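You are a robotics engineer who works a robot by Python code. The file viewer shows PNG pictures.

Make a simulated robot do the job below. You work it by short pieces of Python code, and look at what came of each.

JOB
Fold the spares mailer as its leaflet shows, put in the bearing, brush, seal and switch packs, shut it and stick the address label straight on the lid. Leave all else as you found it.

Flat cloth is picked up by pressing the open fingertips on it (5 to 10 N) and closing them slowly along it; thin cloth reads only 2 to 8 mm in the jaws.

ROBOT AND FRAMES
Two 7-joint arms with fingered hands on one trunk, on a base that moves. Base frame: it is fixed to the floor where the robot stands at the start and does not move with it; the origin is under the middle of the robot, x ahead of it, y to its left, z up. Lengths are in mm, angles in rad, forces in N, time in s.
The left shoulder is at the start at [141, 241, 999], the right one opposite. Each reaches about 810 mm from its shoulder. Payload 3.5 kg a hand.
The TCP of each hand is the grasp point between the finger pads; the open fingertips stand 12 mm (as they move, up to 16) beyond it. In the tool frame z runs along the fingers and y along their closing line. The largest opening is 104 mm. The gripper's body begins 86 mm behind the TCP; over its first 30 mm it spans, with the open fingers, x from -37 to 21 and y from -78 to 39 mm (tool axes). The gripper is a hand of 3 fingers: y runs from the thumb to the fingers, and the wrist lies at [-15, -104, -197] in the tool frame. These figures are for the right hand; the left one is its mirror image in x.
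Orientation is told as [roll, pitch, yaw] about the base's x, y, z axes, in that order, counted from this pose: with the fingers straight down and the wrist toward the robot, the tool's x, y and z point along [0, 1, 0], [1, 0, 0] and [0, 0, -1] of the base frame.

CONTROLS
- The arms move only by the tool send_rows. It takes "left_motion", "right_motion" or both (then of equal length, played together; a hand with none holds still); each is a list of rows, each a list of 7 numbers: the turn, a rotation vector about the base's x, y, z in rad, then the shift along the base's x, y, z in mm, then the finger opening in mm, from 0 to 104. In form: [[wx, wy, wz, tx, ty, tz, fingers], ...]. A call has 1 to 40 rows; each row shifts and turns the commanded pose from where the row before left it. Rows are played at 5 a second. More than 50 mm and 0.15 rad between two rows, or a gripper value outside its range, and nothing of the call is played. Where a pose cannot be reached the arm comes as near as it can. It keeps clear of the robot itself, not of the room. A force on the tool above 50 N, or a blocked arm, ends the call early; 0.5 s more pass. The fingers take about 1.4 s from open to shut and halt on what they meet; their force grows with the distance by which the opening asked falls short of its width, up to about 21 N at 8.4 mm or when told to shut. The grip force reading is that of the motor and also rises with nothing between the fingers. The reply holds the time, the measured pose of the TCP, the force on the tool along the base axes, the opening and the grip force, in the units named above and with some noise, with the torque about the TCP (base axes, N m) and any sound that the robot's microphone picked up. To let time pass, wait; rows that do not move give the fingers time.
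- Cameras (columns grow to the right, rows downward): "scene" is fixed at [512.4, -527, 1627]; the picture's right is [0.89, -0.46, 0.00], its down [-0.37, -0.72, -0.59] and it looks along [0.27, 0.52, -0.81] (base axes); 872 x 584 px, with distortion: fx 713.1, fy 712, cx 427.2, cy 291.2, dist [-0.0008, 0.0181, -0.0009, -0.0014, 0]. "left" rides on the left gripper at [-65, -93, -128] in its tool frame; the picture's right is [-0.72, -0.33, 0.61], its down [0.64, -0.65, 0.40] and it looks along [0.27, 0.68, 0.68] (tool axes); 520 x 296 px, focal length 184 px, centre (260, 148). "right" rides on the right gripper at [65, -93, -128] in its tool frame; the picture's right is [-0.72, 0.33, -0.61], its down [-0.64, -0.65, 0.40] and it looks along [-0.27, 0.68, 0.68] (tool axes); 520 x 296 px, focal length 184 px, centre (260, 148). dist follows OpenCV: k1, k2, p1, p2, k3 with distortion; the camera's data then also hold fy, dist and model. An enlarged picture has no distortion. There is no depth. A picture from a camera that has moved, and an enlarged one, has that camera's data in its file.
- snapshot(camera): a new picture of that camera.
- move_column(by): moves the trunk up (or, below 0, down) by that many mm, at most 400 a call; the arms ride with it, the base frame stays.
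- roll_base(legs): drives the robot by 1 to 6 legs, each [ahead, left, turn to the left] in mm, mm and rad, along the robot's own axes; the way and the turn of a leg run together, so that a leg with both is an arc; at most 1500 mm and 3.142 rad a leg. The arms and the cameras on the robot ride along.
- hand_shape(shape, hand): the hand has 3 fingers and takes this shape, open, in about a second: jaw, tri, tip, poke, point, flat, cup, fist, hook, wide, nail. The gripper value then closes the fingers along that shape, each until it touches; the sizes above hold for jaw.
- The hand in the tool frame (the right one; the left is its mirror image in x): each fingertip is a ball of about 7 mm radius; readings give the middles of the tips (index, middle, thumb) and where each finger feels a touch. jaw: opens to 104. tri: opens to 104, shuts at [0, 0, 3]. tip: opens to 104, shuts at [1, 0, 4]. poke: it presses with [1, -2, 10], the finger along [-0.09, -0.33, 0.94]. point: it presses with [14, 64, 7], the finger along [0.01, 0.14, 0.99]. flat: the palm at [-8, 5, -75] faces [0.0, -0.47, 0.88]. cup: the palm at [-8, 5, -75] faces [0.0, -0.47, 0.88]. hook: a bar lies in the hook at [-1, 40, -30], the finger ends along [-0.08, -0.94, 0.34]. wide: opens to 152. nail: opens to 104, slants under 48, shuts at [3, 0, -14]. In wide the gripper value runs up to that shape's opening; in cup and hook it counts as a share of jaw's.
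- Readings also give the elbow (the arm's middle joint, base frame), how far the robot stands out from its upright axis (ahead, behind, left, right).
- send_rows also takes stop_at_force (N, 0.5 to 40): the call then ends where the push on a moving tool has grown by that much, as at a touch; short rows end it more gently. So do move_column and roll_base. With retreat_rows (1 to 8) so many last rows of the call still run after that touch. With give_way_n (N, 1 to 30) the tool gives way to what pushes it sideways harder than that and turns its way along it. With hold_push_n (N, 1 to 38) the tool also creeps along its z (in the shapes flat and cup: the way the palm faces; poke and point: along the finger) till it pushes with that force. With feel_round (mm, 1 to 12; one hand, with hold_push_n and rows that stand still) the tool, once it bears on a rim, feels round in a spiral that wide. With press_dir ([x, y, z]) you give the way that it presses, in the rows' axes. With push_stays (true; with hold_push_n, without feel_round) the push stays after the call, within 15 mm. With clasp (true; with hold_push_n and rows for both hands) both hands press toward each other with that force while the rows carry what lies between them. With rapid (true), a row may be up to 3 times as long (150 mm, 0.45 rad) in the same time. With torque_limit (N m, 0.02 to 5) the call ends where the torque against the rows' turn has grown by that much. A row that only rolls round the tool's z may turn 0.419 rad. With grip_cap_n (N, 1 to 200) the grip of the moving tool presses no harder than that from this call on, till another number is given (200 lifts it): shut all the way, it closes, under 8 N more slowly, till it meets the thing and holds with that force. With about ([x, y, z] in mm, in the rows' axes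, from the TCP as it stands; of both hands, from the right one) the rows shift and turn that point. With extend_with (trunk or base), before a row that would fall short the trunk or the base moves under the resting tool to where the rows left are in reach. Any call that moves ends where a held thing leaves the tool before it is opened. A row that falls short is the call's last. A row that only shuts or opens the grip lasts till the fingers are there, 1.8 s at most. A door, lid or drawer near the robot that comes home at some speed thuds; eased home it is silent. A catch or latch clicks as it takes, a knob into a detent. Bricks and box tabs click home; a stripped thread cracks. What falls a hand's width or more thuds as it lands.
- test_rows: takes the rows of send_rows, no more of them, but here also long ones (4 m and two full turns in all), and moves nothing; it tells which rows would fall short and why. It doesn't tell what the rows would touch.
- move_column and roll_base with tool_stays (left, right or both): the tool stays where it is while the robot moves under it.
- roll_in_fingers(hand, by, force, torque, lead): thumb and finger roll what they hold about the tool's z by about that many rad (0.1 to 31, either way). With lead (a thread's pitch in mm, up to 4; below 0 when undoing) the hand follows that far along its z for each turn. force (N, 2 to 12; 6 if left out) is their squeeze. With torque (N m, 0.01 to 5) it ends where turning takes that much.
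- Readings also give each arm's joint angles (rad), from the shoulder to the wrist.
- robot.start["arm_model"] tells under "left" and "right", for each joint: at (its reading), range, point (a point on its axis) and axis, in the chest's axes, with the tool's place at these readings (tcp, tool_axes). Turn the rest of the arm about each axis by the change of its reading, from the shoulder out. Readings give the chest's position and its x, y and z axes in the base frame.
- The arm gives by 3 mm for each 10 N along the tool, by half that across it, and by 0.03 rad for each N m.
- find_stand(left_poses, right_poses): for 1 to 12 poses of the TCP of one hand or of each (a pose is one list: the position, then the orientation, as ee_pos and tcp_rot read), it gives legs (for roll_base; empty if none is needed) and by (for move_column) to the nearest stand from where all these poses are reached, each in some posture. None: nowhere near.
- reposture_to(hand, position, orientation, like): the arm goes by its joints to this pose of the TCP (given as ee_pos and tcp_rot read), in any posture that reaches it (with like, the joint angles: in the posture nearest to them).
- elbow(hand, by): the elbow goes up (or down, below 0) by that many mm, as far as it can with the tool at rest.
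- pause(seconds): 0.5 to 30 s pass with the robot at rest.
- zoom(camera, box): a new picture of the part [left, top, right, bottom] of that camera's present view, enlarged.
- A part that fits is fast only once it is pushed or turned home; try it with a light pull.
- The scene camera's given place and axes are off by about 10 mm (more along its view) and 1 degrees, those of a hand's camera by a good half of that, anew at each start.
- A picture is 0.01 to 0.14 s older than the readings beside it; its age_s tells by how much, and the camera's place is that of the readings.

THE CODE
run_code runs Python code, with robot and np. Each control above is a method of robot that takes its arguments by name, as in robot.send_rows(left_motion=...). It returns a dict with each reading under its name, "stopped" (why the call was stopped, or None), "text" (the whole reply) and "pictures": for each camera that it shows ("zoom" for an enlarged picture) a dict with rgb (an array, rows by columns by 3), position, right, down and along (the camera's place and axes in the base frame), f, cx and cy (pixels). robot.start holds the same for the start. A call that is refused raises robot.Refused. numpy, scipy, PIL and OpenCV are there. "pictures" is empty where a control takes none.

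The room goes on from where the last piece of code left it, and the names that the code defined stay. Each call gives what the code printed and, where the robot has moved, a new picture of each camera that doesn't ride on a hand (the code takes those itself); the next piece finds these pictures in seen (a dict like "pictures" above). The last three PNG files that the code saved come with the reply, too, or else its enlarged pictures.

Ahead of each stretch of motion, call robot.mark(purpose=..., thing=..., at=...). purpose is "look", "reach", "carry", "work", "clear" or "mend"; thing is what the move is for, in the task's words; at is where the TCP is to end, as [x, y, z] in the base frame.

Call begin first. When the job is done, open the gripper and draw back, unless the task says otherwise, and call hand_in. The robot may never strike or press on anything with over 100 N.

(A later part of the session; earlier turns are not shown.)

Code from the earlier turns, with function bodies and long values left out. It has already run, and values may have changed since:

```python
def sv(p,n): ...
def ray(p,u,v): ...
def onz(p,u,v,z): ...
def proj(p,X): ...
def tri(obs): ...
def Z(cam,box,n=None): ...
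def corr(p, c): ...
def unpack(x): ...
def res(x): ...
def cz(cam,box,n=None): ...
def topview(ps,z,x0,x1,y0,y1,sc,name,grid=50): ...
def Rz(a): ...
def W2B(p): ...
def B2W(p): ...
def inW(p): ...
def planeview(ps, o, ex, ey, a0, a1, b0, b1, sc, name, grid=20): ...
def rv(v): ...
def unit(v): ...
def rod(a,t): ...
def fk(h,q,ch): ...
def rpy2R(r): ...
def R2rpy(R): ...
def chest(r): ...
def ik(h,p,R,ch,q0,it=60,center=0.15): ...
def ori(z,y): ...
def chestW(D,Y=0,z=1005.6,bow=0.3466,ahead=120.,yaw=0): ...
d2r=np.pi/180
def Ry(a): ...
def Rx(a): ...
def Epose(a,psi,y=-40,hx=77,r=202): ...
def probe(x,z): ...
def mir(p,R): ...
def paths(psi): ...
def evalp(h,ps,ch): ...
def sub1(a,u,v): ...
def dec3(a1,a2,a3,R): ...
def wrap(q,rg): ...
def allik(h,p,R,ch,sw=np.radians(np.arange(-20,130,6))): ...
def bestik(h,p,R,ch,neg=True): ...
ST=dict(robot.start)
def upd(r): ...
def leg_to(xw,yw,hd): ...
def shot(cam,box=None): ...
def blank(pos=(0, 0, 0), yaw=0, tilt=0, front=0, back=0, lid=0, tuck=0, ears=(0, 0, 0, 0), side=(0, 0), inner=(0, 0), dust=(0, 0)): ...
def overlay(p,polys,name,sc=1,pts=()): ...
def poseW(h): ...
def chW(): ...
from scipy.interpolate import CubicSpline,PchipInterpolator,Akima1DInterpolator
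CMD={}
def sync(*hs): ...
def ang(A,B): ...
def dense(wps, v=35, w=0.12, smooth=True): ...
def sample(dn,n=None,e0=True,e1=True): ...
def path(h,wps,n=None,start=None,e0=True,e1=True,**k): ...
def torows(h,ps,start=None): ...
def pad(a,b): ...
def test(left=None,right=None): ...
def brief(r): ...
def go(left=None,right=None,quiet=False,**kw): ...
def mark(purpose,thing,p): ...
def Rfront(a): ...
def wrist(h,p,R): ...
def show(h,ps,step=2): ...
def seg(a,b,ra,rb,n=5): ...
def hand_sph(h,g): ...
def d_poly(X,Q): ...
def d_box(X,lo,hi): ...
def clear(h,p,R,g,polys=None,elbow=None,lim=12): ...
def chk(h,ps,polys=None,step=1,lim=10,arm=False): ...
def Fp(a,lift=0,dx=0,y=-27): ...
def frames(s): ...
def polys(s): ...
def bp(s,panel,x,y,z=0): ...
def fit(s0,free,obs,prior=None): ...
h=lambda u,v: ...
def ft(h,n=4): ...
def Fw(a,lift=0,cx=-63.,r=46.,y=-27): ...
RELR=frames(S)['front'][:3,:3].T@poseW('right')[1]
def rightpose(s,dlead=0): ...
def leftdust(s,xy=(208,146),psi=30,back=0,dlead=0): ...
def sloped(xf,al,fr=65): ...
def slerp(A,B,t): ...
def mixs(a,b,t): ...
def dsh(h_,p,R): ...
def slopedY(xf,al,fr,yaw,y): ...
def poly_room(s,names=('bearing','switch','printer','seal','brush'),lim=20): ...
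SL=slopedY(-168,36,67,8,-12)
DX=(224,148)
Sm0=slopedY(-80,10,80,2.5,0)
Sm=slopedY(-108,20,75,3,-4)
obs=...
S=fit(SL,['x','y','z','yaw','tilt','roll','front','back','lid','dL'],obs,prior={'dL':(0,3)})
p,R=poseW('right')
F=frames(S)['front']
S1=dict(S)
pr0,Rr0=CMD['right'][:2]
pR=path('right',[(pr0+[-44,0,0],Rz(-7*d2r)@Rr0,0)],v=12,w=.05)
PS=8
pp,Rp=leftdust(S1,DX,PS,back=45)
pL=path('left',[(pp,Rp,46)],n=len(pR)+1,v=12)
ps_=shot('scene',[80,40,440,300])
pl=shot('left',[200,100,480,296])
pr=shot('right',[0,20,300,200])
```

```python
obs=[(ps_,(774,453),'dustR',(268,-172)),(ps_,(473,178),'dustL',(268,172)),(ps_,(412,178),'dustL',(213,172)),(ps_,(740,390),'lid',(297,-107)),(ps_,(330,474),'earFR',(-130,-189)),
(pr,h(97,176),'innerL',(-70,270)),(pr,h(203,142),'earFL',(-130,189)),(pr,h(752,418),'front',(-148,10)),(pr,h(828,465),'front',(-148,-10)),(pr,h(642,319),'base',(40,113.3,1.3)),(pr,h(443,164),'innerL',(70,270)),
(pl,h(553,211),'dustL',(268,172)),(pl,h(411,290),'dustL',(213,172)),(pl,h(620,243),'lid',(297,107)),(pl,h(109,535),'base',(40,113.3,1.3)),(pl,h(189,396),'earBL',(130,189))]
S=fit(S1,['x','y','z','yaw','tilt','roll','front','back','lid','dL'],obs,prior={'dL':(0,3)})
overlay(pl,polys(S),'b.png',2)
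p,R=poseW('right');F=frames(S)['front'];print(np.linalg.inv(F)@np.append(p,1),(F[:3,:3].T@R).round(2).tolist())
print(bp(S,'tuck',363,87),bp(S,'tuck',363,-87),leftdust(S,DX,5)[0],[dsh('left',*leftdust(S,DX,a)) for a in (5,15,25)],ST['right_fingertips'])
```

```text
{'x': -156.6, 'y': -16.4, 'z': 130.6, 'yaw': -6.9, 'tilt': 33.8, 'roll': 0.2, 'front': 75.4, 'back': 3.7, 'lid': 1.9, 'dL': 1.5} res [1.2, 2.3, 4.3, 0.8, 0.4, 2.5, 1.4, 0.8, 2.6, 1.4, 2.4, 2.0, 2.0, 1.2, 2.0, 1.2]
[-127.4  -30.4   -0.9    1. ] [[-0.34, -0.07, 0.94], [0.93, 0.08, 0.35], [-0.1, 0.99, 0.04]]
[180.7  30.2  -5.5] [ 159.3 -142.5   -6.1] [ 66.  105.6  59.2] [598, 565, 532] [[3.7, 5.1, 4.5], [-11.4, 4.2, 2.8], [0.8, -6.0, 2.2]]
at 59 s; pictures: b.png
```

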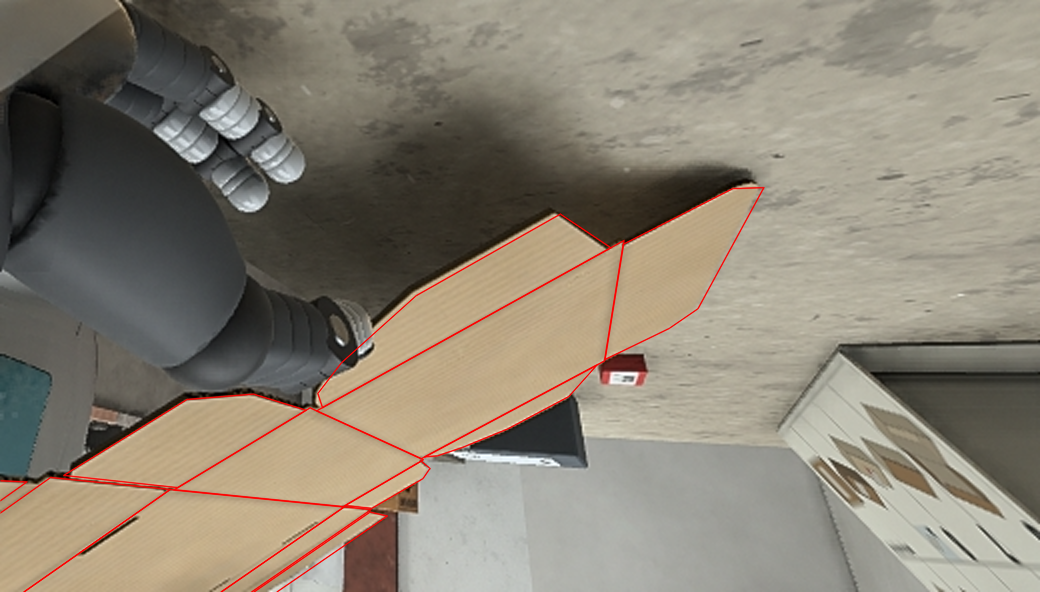

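```python
RELP=(np.linalg.inv(frames(S)['front'])@np.append(poseW('right')[0],1))[:3];RELR=frames(S)['front'][:3,:3].T@poseW('right')[1]
def rightpose(s,dlead=0):
    F=frames(s)['front'];return (F@np.append(RELP,1))[:3],F[:3,:3]@Ry(dlead*d2r)@RELR
pr0,Rr0=CMD['right'][:2]
S1=dict(S);S1['yaw']=1.5;dd=pr0+[-8,0,0]-rightpose(S1)[0];S1['x']+=dd[0];S1['y']+=dd[1]
pR=path('right',[(pr0+[-8,0,0],Rz(10*d2r)@Rr0,0)],v=12,w=.04)
print(leftdust(S1,DX,8)[0],dsh('left',*leftdust(S1,DX,8)),clear('left',*CMD['left'],polys(S1),lim=25),test(right=pR).split('right fingertips')[0])
mark('mend','spares mailer',pR[-1][0])
r=go(right=pR)
ps_=shot('scene',[80,40,440,300]);overlay(ps_,polys(S1),'a.png',1)
pl=shot('left',[200,100,480,296]);overlay(pl,polys(S1),'b.png',2)
pr=shot('right',[0,20,300,200]);overlay(pr,polys(S1),'c.png',2)
```

```text
[ 32.  143.6  59.2] 535 [(16, 'mtip', 'dustL'), (17, 'itip', 'dustL'), (24, 'index', 'dustL')] every row is in reach

t=60.6 stopped=None
 left: p=[ 41.1 179.9  64.6] err=[1.8 0.5 1.4] aerr=0.2 F=[0.1 0.2 0.2] T=[-0.009, 0.004, 0.01] w=46.9 g=0.0 elb=[-221.  394.  229.] q=[1.38, 0.63, -1.24, 0.86, 2.2, -1.52, 2.05]
 right: p=[-203.6  -41.1  262. ] err=[ 1.1  0.1 -0. ] aerr=0.6 F=[-0.4  0.3 -0.3] T=[-0.002, -0.032, -0.04] w=0.1 g=20.8 elb=[-198. -389.  353.] q=[1.84, 0.59, -1.04, 2.36, 1.57, -1.65, 1.8]
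  right_touch: [[5.2, 2.5, 4.1], [-10.8, -0.3, 3.9], [-0.5, -1.5, 2.8]]
  right joints allow a turn about the tool's z of: [2.094, -4.363]
at 61 s; pictures: scene, a.png, b.png, c.png
```

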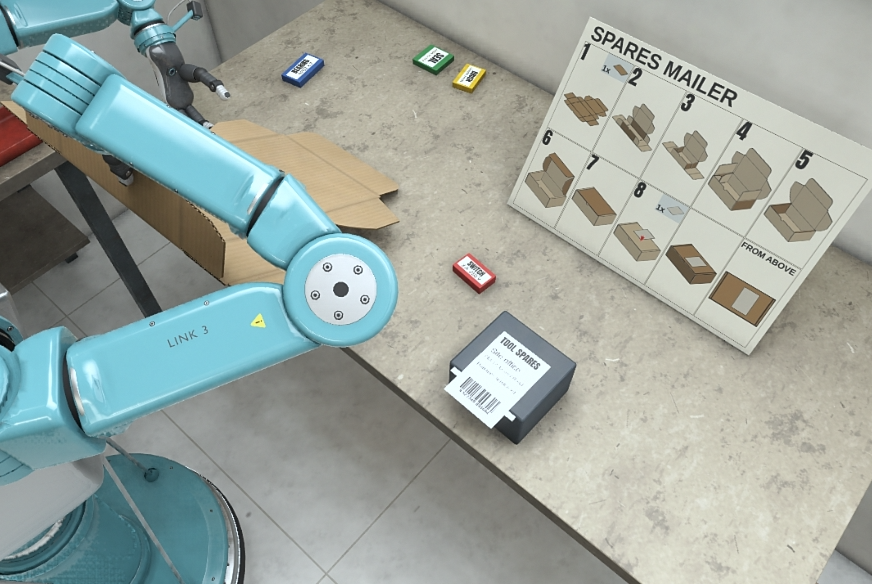

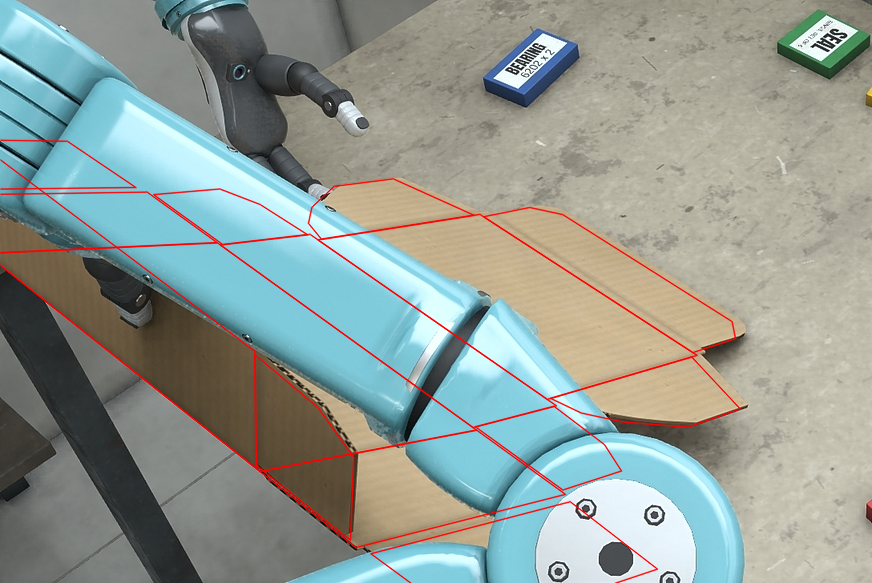

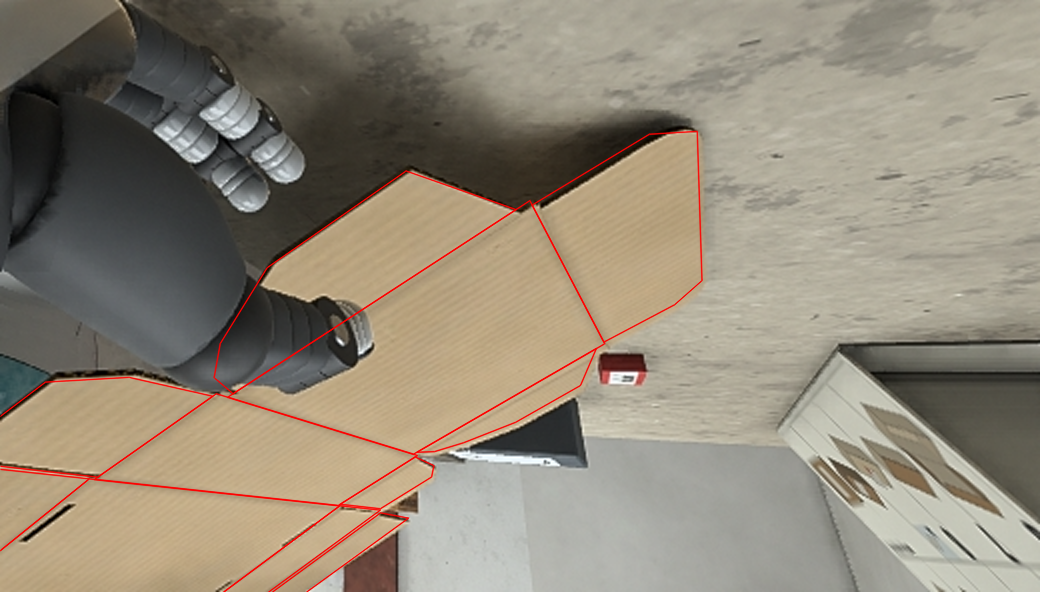

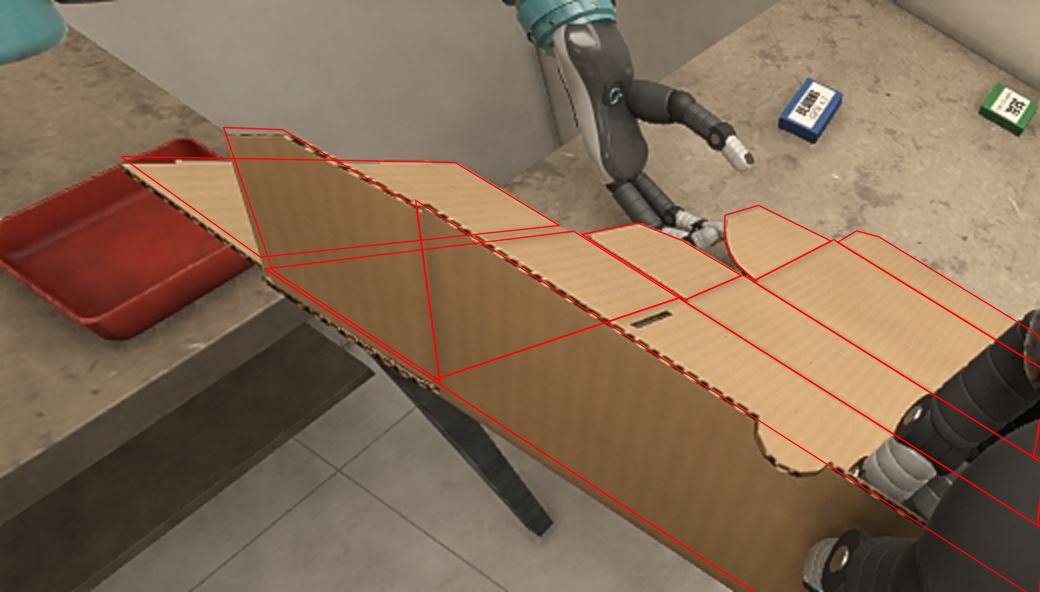

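```python
S=dict(S1);DX=(229,145);PS=3
pp,Rp=leftdust(S,DX,PS)
pL=path('left',[(pp,Rp,26)],v=12);pL+=[(pp,Rp,0)]
print(pp,dsh('left',pp,Rp),test(left=pL).split('left fingertips')[0])
mark('reach','mailer lid side flap',pp)
r=go(left=pL)
print(ST['left_fingertips'])
ps_=shot('scene',[80,40,440,300]);overlay(ps_,polys(S),'a.png',1)
pl=shot('left',[200,100,480,296]);overlay(pl,polys(S),'b.png',2)
pr=shot('right',[0,20,300,200]);overlay(pr,polys(S),'c.png',2)
```

```text
[ 36.5 140.7  56.7] 556 every row is in reach

t=63.7 stopped=None
 left: p=[ 38.2 140.6  58.6] err=[ 1.7 -0.1  1.9] aerr=0.6 F=[-0.9 -0.6  0.8] T=[0.007, 0.019, -0.01] w=0.1 g=20.8 elb=[-212.  376.  219.] q=[1.36, 0.55, -1.23, 0.83, 2.19, -1.52, 2.03]
 right: p=[-203.4  -41.1  261.9] err=[ 1.3  0.2 -0.1] aerr=0.7 F=[ 0.8 -0.4 -0.8] T=[0.002, -0.022, -0.09] w=0.1 g=20.9 elb=[-198. -389.  353.] q=[1.84, 0.59, -1.04, 2.36, 1.57, -1.65, 1.8]
  left_touch: [[-7.5, -1.4, 3.7], [11.7, -1.1, 4.2], [0.1, -3.8, 2.6]]
  right_touch: [[6.2, 1.0, 3.9], [-11.1, -0.3, 3.3], [0.7, -2.8, 2.7]]
  left joints allow a turn about the tool's z of: [2.967, -0.175]
[[-7.0, 3.9, 3.5], [12.3, 4.4, 3.9], [0.3, -9.4, 2.9]]
at 64 s; pictures: scene, a.png, b.png, c.png
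```

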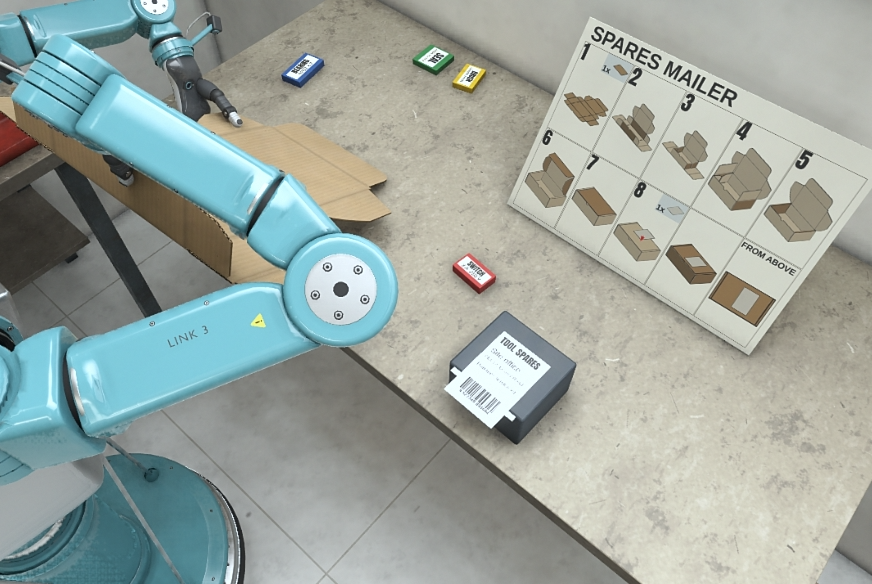

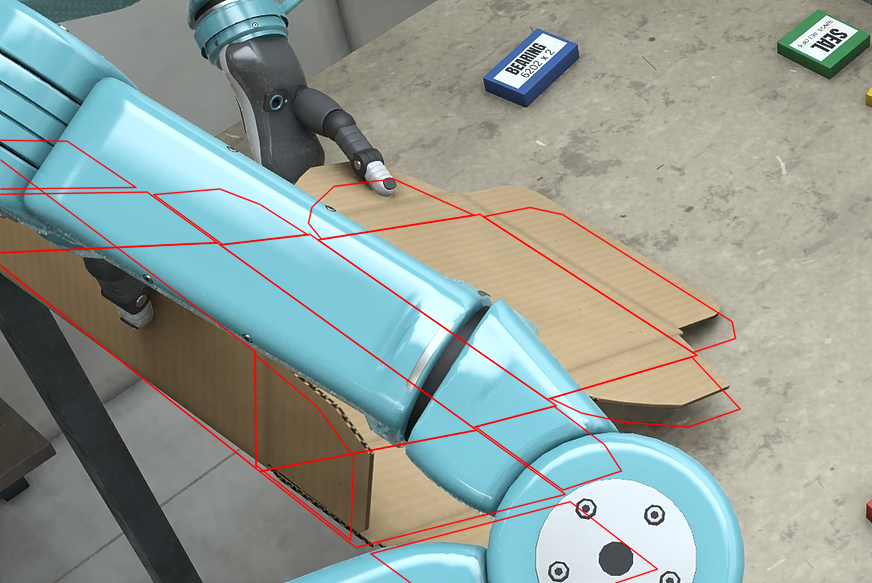

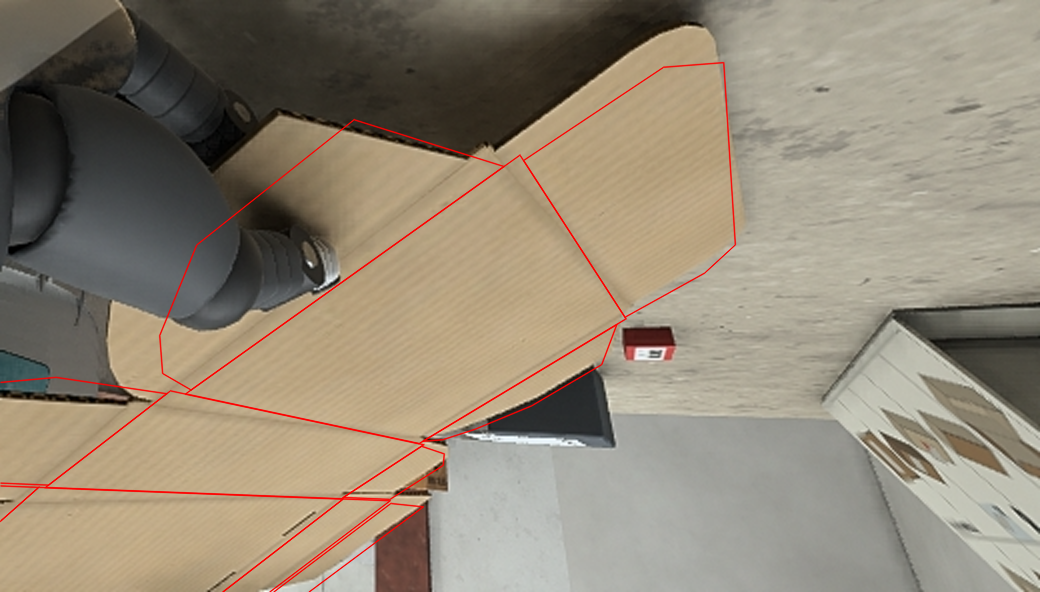

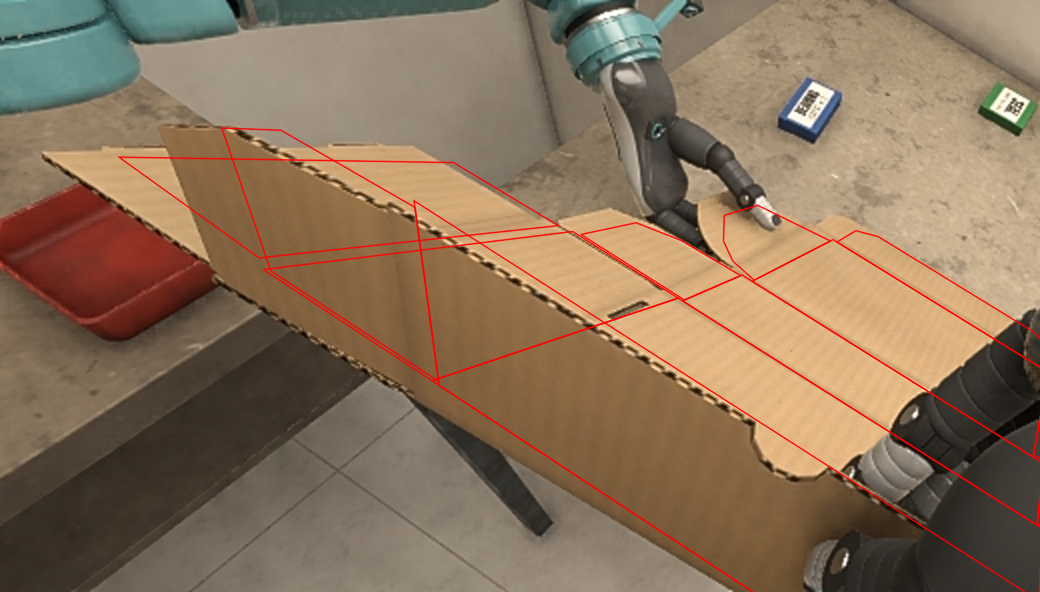

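```python
obs=[(ps_,(728,387),'dustR',(268,-172)),(ps_,(683,405),'dustR',(213,-172)),(ps_,(680,330),'lid',(297,-107)),(ps_,(371,450),'earFR',(-130,-189)),
(pr,h(43,154),'innerL',(-70,270)),(pr,h(161,125),'earFL',(-130,189)),(pr,h(751,424),'front',(-148,10)),(pr,h(828,470),'front',(-148,-10)),(pr,h(628,309),'base',(40,113.3,1.3)),(pr,h(414,147),'innerL',(70,270)),(pr,h(609,208),'earBL',(130,189)),
(pl,h(279,112),'dustL',(268,172)),(pl,h(484,146),'lid',(297,109)),(pl,h(299,524),'base',(40,-113.3,1.3)),(pl,h(140,401),'back',(148,115)),(pl,h(628,310),'lid',(297,-107))]
S=fit(S,['x','y','z','yaw','tilt','roll','front','back','lid','dL'],obs,prior={'dL':(0,8)})
overlay(pl,polys(S),'b.png',2);overlay(pr,polys(S),'c.png',2)
for hh,pan in(('right','front'),('left','dustL')):
    p,R=poseW(hh);F=frames(S)[pan];print(np.linalg.inv(F)@np.append(p,1),(F[:3,:3].T@R).round(2).tolist())
print(ft('left',3),ft('right',3))
```

```text
{'x': -169.5, 'y': -6.7, 'z': 132.4, 'yaw': 5.7, 'tilt': 33.6, 'roll': 2.5, 'front': 73.1, 'back': 4.8, 'lid': 1.3, 'dL': -1.4} res [1.0, 2.8, 1.8, 1.8, 2.2, 0.6, 0.4, 1.9, 1.6, 2.0, 1.1, 0.6, 1.2, 2.7, 2.3, 2.9]
[-126.   -28.8    0.8    1. ] [[-0.32, -0.03, 0.95], [0.95, 0.05, 0.32], [-0.06, 1.0, 0.02]]
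[237.9 126.7  -1.1   1. ] [[-1.0, -0.01, 0.0], [-0.0, 0.04, -1.0], [0.01, -1.0, -0.04]]
([0.22, 0.39, -0.06], [0.015, 0.001, -0.017]) ([-0.17, -0.36, -0.45], [-0.007, -0.008, -0.077])
at 67 s; pictures: scene, b.png, c.png
```

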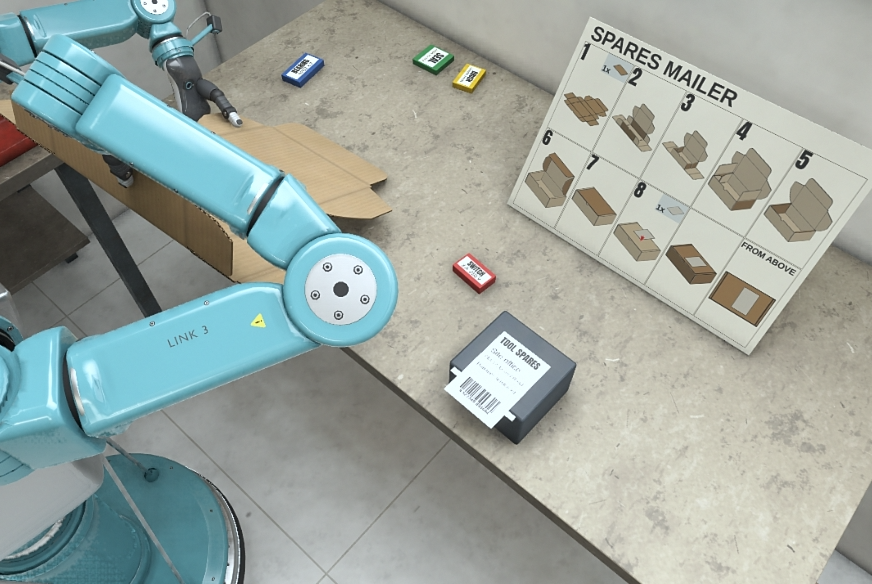

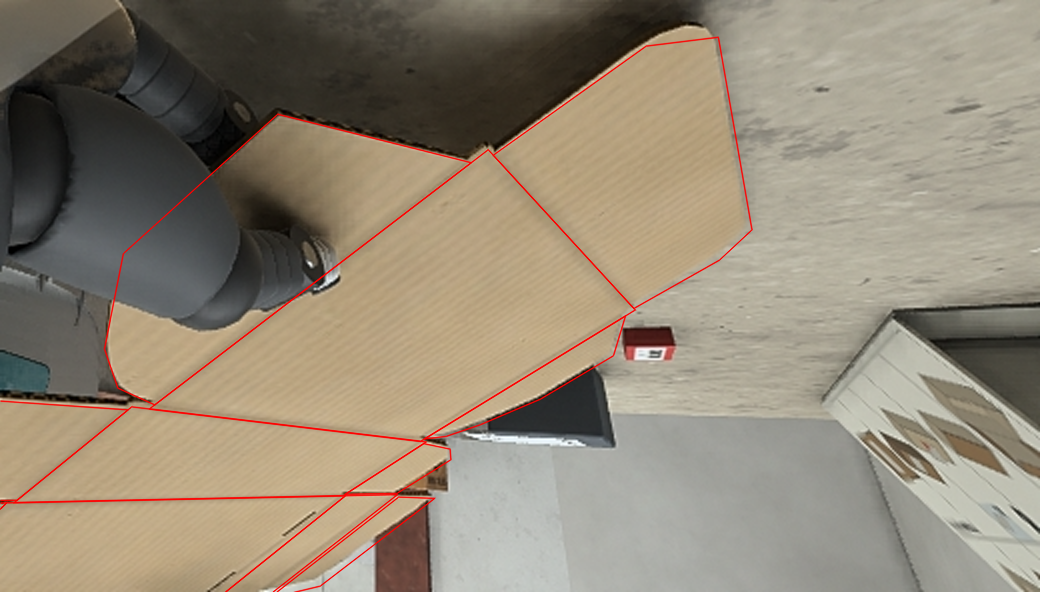

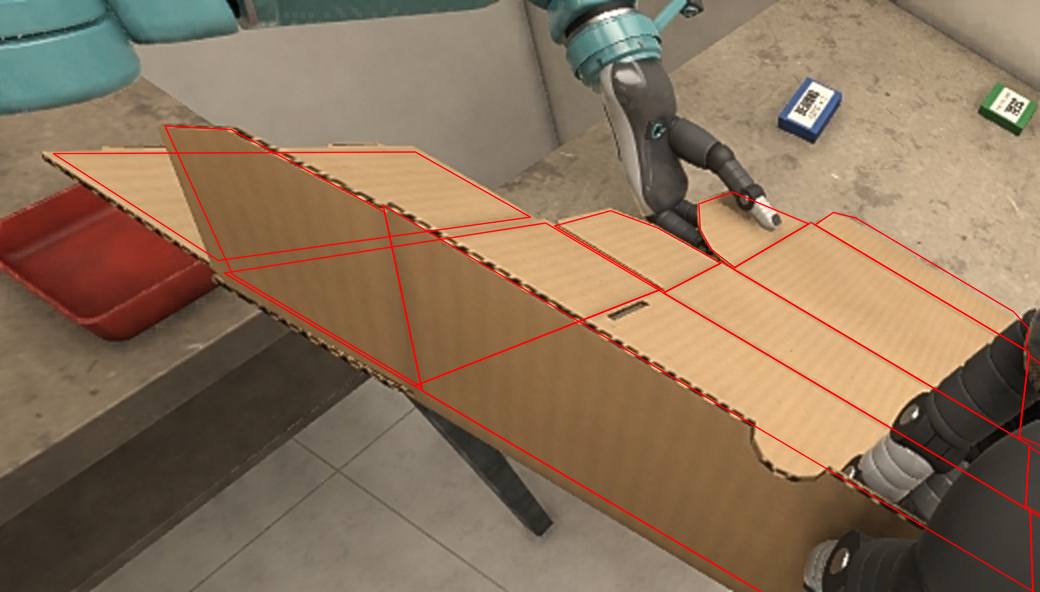

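```python
RELP=(np.linalg.inv(frames(S)['front'])@np.append(poseW('right')[0],1))[:3];RELR=frames(S)['front'][:3,:3].T@poseW('right')[1]
LP=(np.linalg.inv(frames(S)['dustL'])@np.append(poseW('left')[0],1))[:3];LR=frames(S)['dustL'][:3,:3].T@poseW('left')[1]
def leftpose(s,dlead=0):
    F=frames(s)['dustL'];return (F@np.append(LP,1))[:3],F[:3,:3]@Ry(-dlead*d2r)@LR
base0=dict(roll=0,tuck=0,dL=0)
ss=[dict(base0,x=-140,y=-9,z=100,yaw=4,tilt=26,front=80,back=20,lid=7,roll=1.5),
dict(base0,x=-100,y=-12,z=55,yaw=2,tilt=16,front=86,back=40,lid=13),
dict(base0,x=-70,y=-14,z=16,yaw=.5,tilt=6,front=92,back=60,lid=12),
dict(base0,x=-58,y=-15,z=1,yaw=0,tilt=0,front=93,back=78,lid=10)]
def both(ssq,fl,fr,w=.1,v=25):
    # common timing over a list of states
    sq=[S]+ssq;dt=[]
    for a,b in zip(sq,sq[1:]):
        dt.append(max(max(np.linalg.norm(f(a)[0]-f(b)[0])/v,ang(f(a)[1],f(b)[1])/w) for f in(fl,fr)))
    T=np.concatenate([[0],np.cumsum(dt)]);n=int(np.ceil(T[-1]))+1;wv=np.ones(n);wv[0]=wv[-1]=.5;u=np.cumsum(wv)/wv.sum()*T[-1]
    ks=sorted(set().union(*sq));I=PchipInterpolator(T,[[s.get(k,0) for k in ks] for s in sq])
    st_=[dict(zip(ks,I(min(x,T[-1])))) for x in u]
    return st_,[(*fl(s),0) for s in st_],[(*fr(s),0) for s in st_]
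sts,pL,pR=both(ss,leftpose,lambda s:rightpose(s,-3*(s['front']-S['front'])/20))
print(len(pL),test(left=pL,right=pR))
for s,a,b in list(zip(sts,pL,pR))[::2]:
    pp_=polys(s);print(a[0].round(),dsh('left',*a[:2]),b[0].round(),dsh('right',*b[:2]),round(bp(s,'tuck',363,0)[2]),clear('left',*a,{k:v for k,v in pp_.items() if k not in('dustL','lid')},lim=15),clear('right',*b,{k:v for k,v in pp_.items() if k!='front'},lim=15))
```

```text
22 every row is in reach
left fingertips at the last pose, as now bent (base frame): [[640.0, 352.0, 954.0], [640.0, 352.0, 936.0], [628.0, 348.0, 948.0]]
right fingertips at the last pose, as now bent (base frame): [[534.0, 155.0, 834.0], [542.0, 136.0, 829.0], [527.0, 143.0, 832.0]]
[ 44. 140.  62.] 556 [-202.  -41.  257.] 274 8 [] []
[ 67. 137.  75.] 554 [-195.  -42.  239.] 269 43 [] []
[ 85. 134.  90.] 547 [-188.  -42.  219.] 265 82 [] []
[ 98. 130. 104.] 538 [-180.  -42.  199.] 262 121 [] []
[106. 127. 117.] 526 [-172.  -43.  179.] 260 159 [] []
[110. 124. 129.] 513 [-164.  -43.  158.] 259 193 [] []
[109. 121. 139.] 500 [-156.  -43.  135.] 259 222 [] []
[103. 117. 147.] 485 [-147.  -43.  108.] 262 246 [] []
[ 90. 115. 152.] 469 [-140.  -43.   84.] 267 265 [] []
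[ 70. 113. 157.] 451 [-135.  -43.   66.] 268 278 [] []
[ 45. 112. 159.] 435 [-132.  -44.   52.] 270 284 [] []
at 67 s; pictures: scene
```

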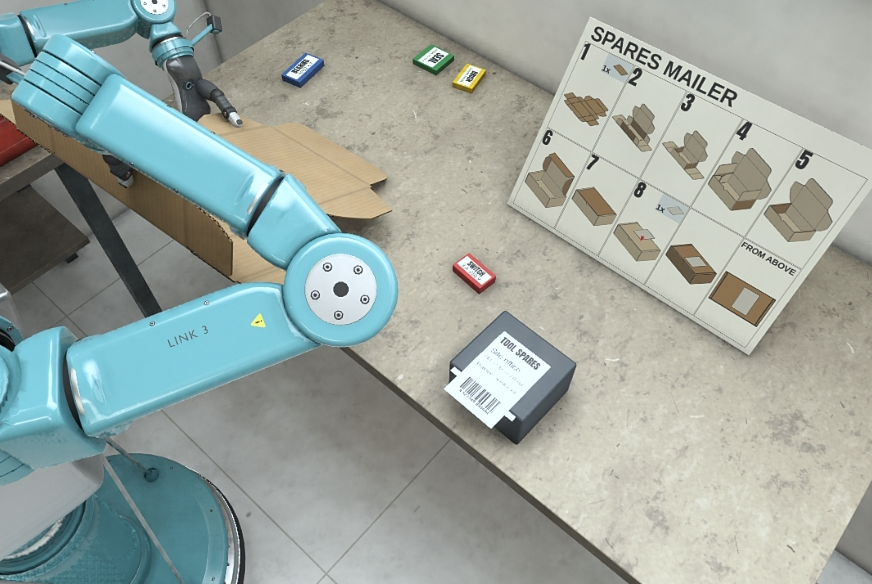

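```python
mark('work','mailer back wall',pL[-1][0])
k=12
r=go(left=pL[:k],right=pR[:k]);S2=sts[k-1];print({a:round(b,1) for a,b in S2.items()})
ps_=shot('scene',[80,0,440,300]);overlay(ps_,polys(S2),'a.png',1)
pl=shot('left');overlay(pl,polys(S2),'b.png',2)
pr=shot('right');overlay(pr,polys(S2),'c.png',2)
```

```text
t=69.7 stopped=None
 left: p=[113.4 125.9 136.7] err=[3.4 3.3 2.1] aerr=0.8 F=[6.  3.9 0.1] T=[0.039, 0.071, 0.1] w=0.1 g=21.0 elb=[-237.  410.  224.] q=[1.32, 0.69, -1.11, 1.23, 1.96, -0.82, 1.47]
 right: p=[-163.3  -45.1  144.8] err=[-3.3 -2.3 -1.8] aerr=0.5 F=[-7.1 -4.  -1.4] T=[-0.043, 0.135, -0.1] w=0.1 g=21.4 elb=[-206. -402.  280.] q=[1.58, 0.65, -1.3, 2.43, 1.05, -1.55, 1.76]
  left_touch: [[-5.8, 1.0, 3.7], [11.9, -3.0, 2.4], [0.2, -4.0, 2.7]]
  right_touch: [[6.6, 1.1, 3.1], [-11.3, -2.3, 1.5], [-1.5, -3.7, 3.6]]
  left joints allow a turn about the tool's z of: [1.745, -0.698]
  right joints allow a turn about the tool's z of: [1.396, -4.363]
{'back': np.float64(39.2), 'dL': np.float64(0.0), 'front': np.float64(85.8), 'lid': np.float64(13.0), 'roll': np.float64(0.0), 'tilt': np.float64(16.4), 'tuck': np.float64(0.0), 'x': np.float64(-101.4), 'y': np.float64(-11.9), 'yaw': np.float64(2.1), 'z': np.float64(56.7)}
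at 70 s; pictures: scene, a.png, b.png, c.png
```

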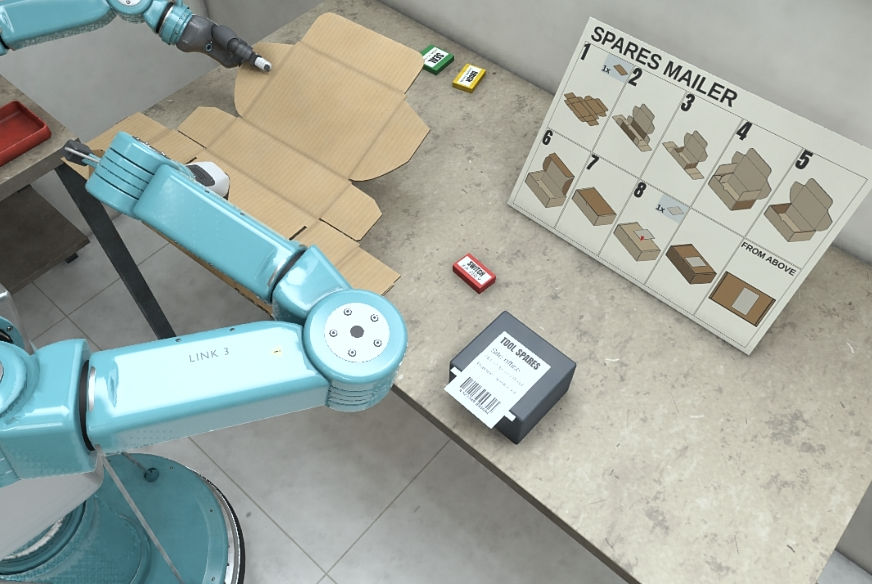

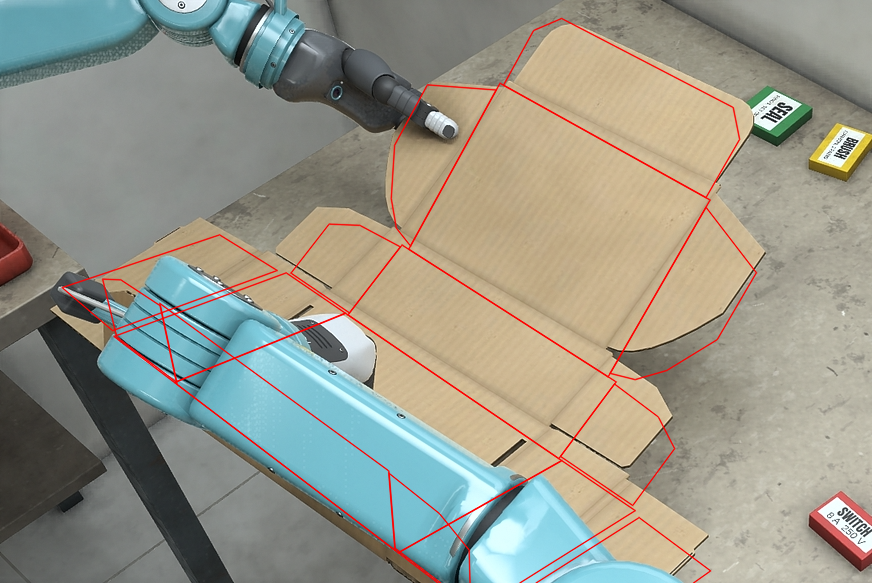

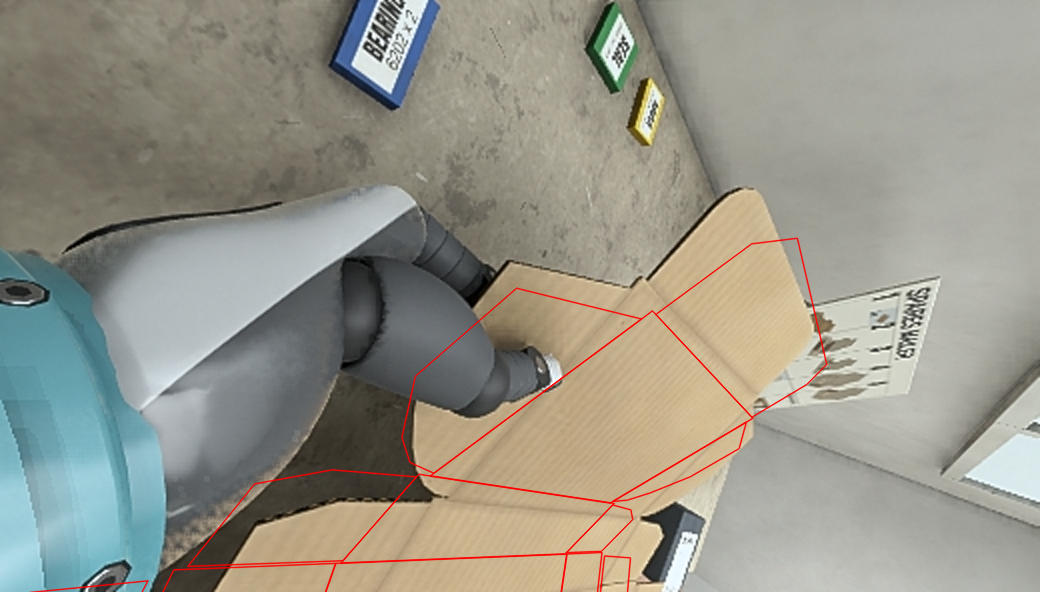

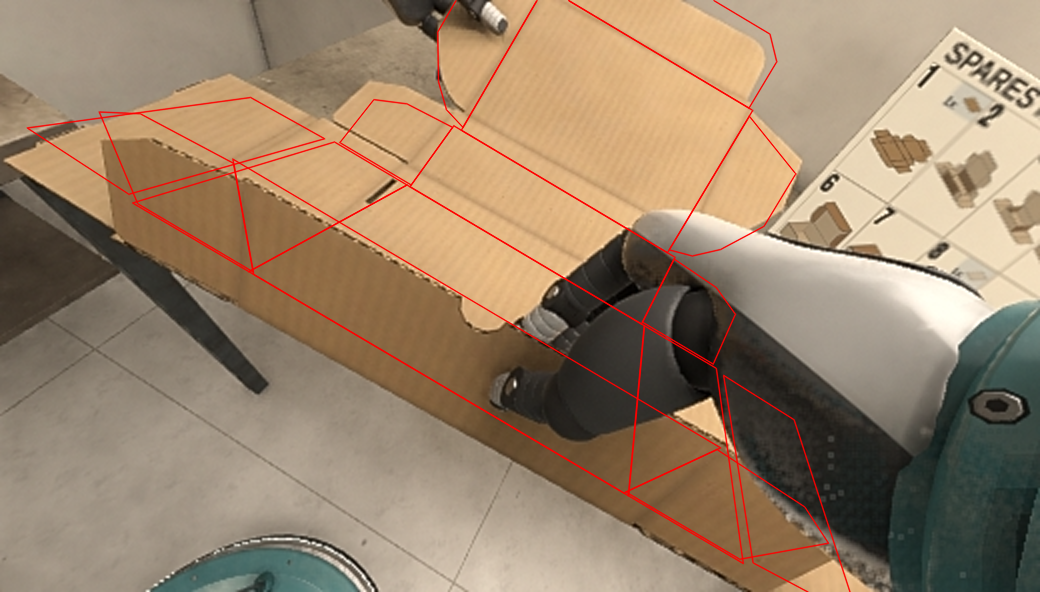

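```python
obs=[(ps_,(765,252),'dustR',(268,-172)),(ps_,(724,314),'dustR',(213,-172)),(ps_,(717,186),'lid',(297,-107)),(ps_,(671,418),'earBR',(130,-189)),(ps_,(511,454),'base',(40,-113.3,1.3)),(ps_,(708,537),'innerR',(70,-270)),(ps_,(201,218),'innerL',(70,270)),(ps_,(317,208),'earBL',(130,189)),(ps_,(553,425),'base',(77,-118)),(ps_,(607,348),'lid',(150,-110)),
(pr,h(5,160),'innerL',(-70,270)),(pr,h(103,142),'earFL',(-130,189)),(pr,h(460,296),'front',(-148,10)),(pr,h(509,325),'front',(-148,-10)),(pr,h(381,191),'base',(40,113.3,1.3)),(pr,h(231,74),'innerL',(70,270)),(pr,h(370,82),'earBL',(130,189)),(pr,h(802,162),'dustR',(268,-172)),
(pl,h(508,262),'dustL',(268,172)),(pl,h(640,279),'lid',(297,109)),(pl,h(436,501),'back',(148,115)),(pl,h(258,523),'earBL',(130,189))]
S=fit(S2,['x','y','z','yaw','tilt','roll','front','back','lid','dL'],obs)
overlay(ps_,polys(S),'a.png',1);overlay(pr,polys(S),'c.png',2)
def rel():
    for hh,pan in(('right','front'),('left','dustL')):
        p,R=poseW(hh);F=frames(S)[pan];print(np.linalg.inv(F)@np.append(p,1),(F[:3,:3].T@R).round(2).tolist())
rel()
fl,tl=ft('left',3);print(fl,tl,ft('right',3))
for n,(pan,x) in dict(lid=('lid',148),back=('back',77),front=('base',-77)).items():
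    M=np.array(tl)+np.cross((poseW('left')[0]-bp(S,pan,x,0))/1000,fl);print(n,round(M@frames(S)['base'][:3,1],3))
```

```text
{'x': -107.5, 'y': -16.5, 'z': 93.8, 'yaw': 3.0, 'tilt': 2.4, 'roll': -2.1, 'front': 110.8, 'back': 13.7, 'lid': 11.9, 'dL': -1.9} res [0.8, 1.4, 0.8, 1.7, 1.4, 1.6, 1.3, 1.4, 2.0, 1.3, 2.1, 1.1, 1.1, 3.5, 2.4, 0.0, 1.0, 4.6, 0.2, 0.7, 0.6, 1.9]
[-125.9  -27.3    0.4    1. ] [[-0.34, -0.25, 0.91], [0.93, 0.04, 0.36], [-0.12, 0.97, 0.22]]
[236.9 128.6   0.6   1. ] [[-0.98, 0.2, -0.01], [0.03, 0.09, -1.0], [-0.2, -0.97, -0.1]]
[6.03, 3.73, 0.3] [-0.023, 0.095, 0.097] ([-6.0, -3.63, -1.13], [-0.095, 0.123, -0.063])
lid 0.278
back 0.335
front 0.229
at 73 s; pictures: scene, a.png, c.png
```

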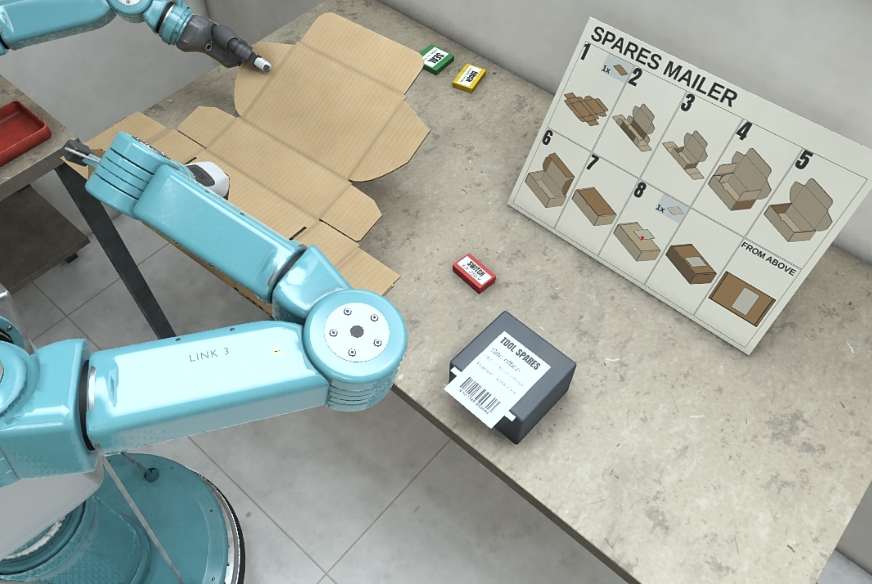

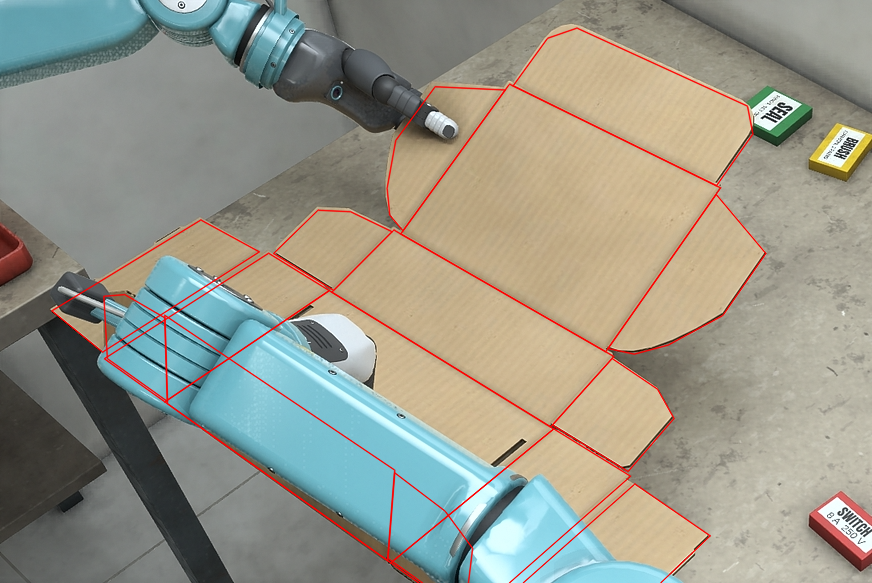

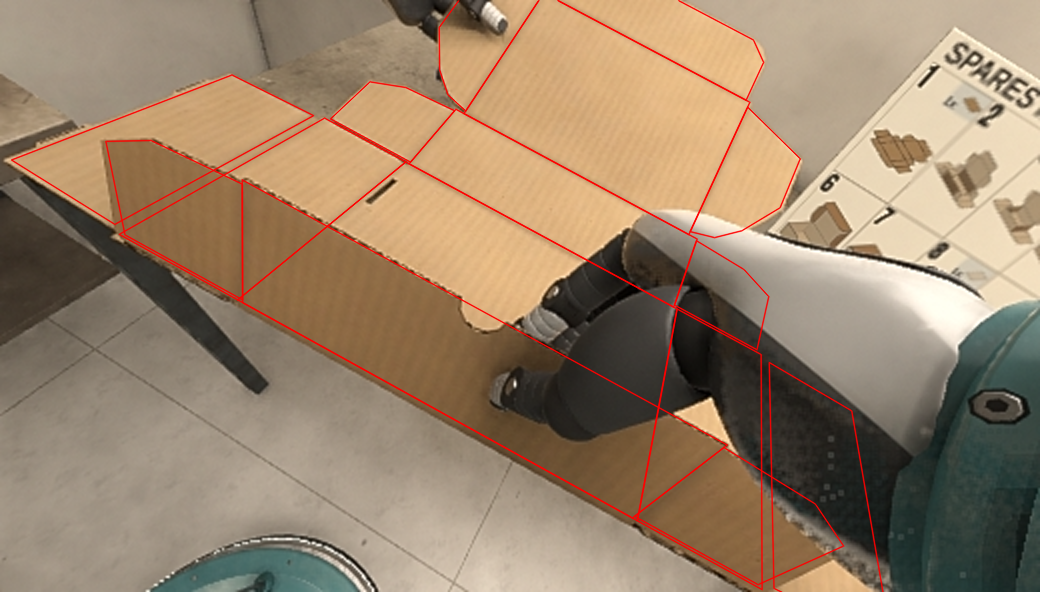

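```python
from scipy.optimize import minimize
def Ev(t,Mp,sc=1):   # virgin crease energy, t deg -> N m deg
    ts=np.array([-30,0,Mp/.024,37,90,140]);Ms=np.array([-.72,0,Mp,.29,.2,.25])*sc
    g=np.linspace(0,t,40);return np.trapezoid(np.interp(g,ts,Ms),g),np.interp(t,ts,Ms)
def chain(v):
    al,ph,tb,tl,ex,ez=v  # base tilt, front, back, lid ; right pinch at (ex,ez)
    u=lambda a:np.array([np.cos(a*d2r),np.sin(a*d2r)])
    Fc=np.array([ex,ez])-49*u(180-al-ph);C=Fc+154*u(-al);Lc=C+71*u(tb-al);Pn=Lc+89*u(tb+tl-al);Fe=Lc+215*u(tb+tl-al)
    return Fc,C,Lc,Pn,Fe
def solve(PR,aR,PL,aL,v0,Mp=.38):
    def E(v):
        al,ph,tb,tl,ex,ez=v;Fc,C,Lc,Pn,Fe=chain(v)
        e=.5*.0045*(ph-70)**2+Ev(tb,Mp)[0]+Ev(tl,Mp,.93)[0]+.5*.0095*(al+ph-aR)**2+.5*.0085*(tb+tl-al-aL)**2
        e*=d2r*1000  # mJ
        e+=.5*2.5*(np.sum((Pn-PL)**2)+np.sum((np.array([ex,ez])-PR)**2))
        e+=.36*(Fc[1]+C[1])/2+.12*(C[1]+Lc[1])/2+.26*(Lc[1]*.55+Fe[1]*.45)
        e+=.5*20*min(0,C[1]+2.5)**2
        return e
    v=minimize(E,v0,method='BFGS').x;al,ph,tb,tl,ex,ez=v;Fc,C,Lc,Pn,Fe=chain(v)
    return v,f"tilt {al:.0f} front {ph:.0f} back {tb:.0f} lid {tl:.0f} Cz {C[1]:.0f} Cx {C[0]:.0f} Fz {Fc[1]:.0f} F {2.5*(Pn-PL)} TR {.0095*(al+ph-aR):.2f} TL {.0085*(aL-(tb+tl-al)):.2f} Mb {Ev(tb,Mp)[1]:.2f} Ml {Ev(tl,Mp,.93)[1]:.2f}"
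PR0=CMD['right'][0][[0,2]];PL0=CMD['left'][0][[0,2]];aR0=100.2;aL0=34.8
v,t=solve(PR0,aR0,PL0,aL0,[2.4,110,14,12,*PR0]);print(PR0,PL0,t)
for Mp in(.34,.42,.5):
    print('Mp',Mp);vv=v
    for PR,aR,PL,aL in[((-150,125),96,(118,128),22),((-140,100),92,(116,126),22),((-136,75),90,(108,130),32),((-134,55),90,(92,143),52),((-133,47),90,(66,152),70),((-133,47),90,(40,157),85)]:
        vv,t=solve(np.array(PR),aR,np.array(PL),aL,vv,Mp);print(PR,aR,PL,aL,t)
```

```text
[-160.   146.6] [110.  134.6] tilt 16 front 90 back 41 lid 8 Cz 56 Cx -28 Fz 99 F [ 3.4 -0.3] TR 0.06 TL 0.02 Mb 0.28 Ml 0.18
Mp 0.34
(-150, 125) 96 (118, 128) 22 tilt 13 front 93 back 42 lid 6 Cz 43 Cx -16 Fz 78 F [ 4.5 -0.4] TR 0.10 TL -0.11 Mb 0.28 Ml 0.13
(-140, 100) 92 (116, 126) 22 tilt 12 front 91 back 52 lid 3 Cz 20 Cx -2 Fz 52 F [ 4.1 -0.3] TR 0.10 TL -0.18 Mb 0.26 Ml 0.08
(-136, 75) 90 (108, 130) 32 tilt 7 front 91 back 56 lid 3 Cz 6 Cx 8 Fz 26 F [3.7 0. ] TR 0.08 TL -0.17 Mb 0.26 Ml 0.07
(-134, 55) 90 (92, 143) 52 tilt 1 front 93 back 59 lid 5 Cz 3 Cx 16 Fz 6 F [2.9 0.4] TR 0.03 TL -0.09 Mb 0.25 Ml 0.11
(-133, 47) 90 (66, 152) 70 tilt -1 front 91 back 69 lid 5 Cz -1 Cx 20 Fz -2 F [2.  0.3] TR 0.00 TL -0.04 Mb 0.23 Ml 0.11
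(-133, 47) 90 (40, 157) 85 tilt -0 front 89 back 80 lid 5 Cz -2 Cx 22 Fz -2 F [1.4 0.3] TR -0.01 TL -0.00 Mb 0.22 Ml 0.12
Mp 0.42
(-150, 125) 96 (118, 128) 22 tilt 13 front 93 back 42 lid 6 Cz 43 Cx -16 Fz 78 F [ 4.4 -0.4] TR 0.10 TL -0.11 Mb 0.28 Ml 0.13
(-140, 100) 92 (116, 126) 22 tilt 12 front 91 back 52 lid 4 Cz 20 Cx -2 Fz 52 F [ 4.3 -0.3] TR 0.10 TL -0.18 Mb 0.27 Ml 0.08
(-136, 75) 90 (108, 130) 32 tilt 7 front 91 back 56 lid 4 Cz 7 Cx 8 Fz 26 F [3.8 0. ] TR 0.08 TL -0.17 Mb 0.26 Ml 0.08
(-134, 55) 90 (92, 143) 52 tilt 1 front 93 back 59 lid 5 Cz 3 Cx 16 Fz 6 F [2.8 0.4] TR 0.03 TL -0.09 Mb 0.25 Ml 0.10
(-133, 47) 90 (66, 152) 70 tilt -1 front 91 back 69 lid 5 Cz -1 Cx 20 Fz -2 F [2.  0.4] TR 0.00 TL -0.04 Mb 0.23 Ml 0.11
(-133, 47) 90 (40, 157) 85 tilt -0 front 89 back 80 lid 5 Cz -2 Cx 22 Fz -2 F [1.5 0.3] TR -0.01 TL -0.00 Mb 0.22 Ml 0.12
Mp 0.5
(-150, 125) 96 (118, 128) 22 tilt 13 front 93 back 42 lid 6 Cz 43 Cx -16 Fz 78 F [ 4.4 -0.4] TR 0.10 TL -0.11 Mb 0.28 Ml 0.13
(-140, 100) 92 (116, 126) 22 tilt 12 front 91 back 52 lid 3 Cz 20 Cx -2 Fz 52 F [ 4.2 -0.3] TR 0.10 TL -0.18 Mb 0.26 Ml 0.08
(-136, 75) 90 (108, 130) 32 tilt 7 front 91 back 56 lid 3 Cz 6 Cx 8 Fz 26 F [3.8 0. ] TR 0.08 TL -0.17 Mb 0.26 Ml 0.08
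(-134, 55) 90 (92, 143) 52 tilt 1 front 92 back 60 lid 5 Cz 3 Cx 16 Fz 6 F [2.8 0.3] TR 0.03 TL -0.09 Mb 0.25 Ml 0.10
(-133, 47) 90 (66, 152) 70 tilt -1 front 91 back 69 lid 5 Cz -1 Cx 20 Fz -2 F [2.  0.4] TR 0.00 TL -0.04 Mb 0.24 Ml 0.12
(-133, 47) 90 (40, 157) 85 tilt -0 front 89 back 80 lid 6 Cz -2 Cx 21 Fz -2 F [1.5 0.3] TR -0.01 TL -0.00 Mb 0.22 Ml 0.12
at 73 s; pictures: none, as the robot has not moved
```

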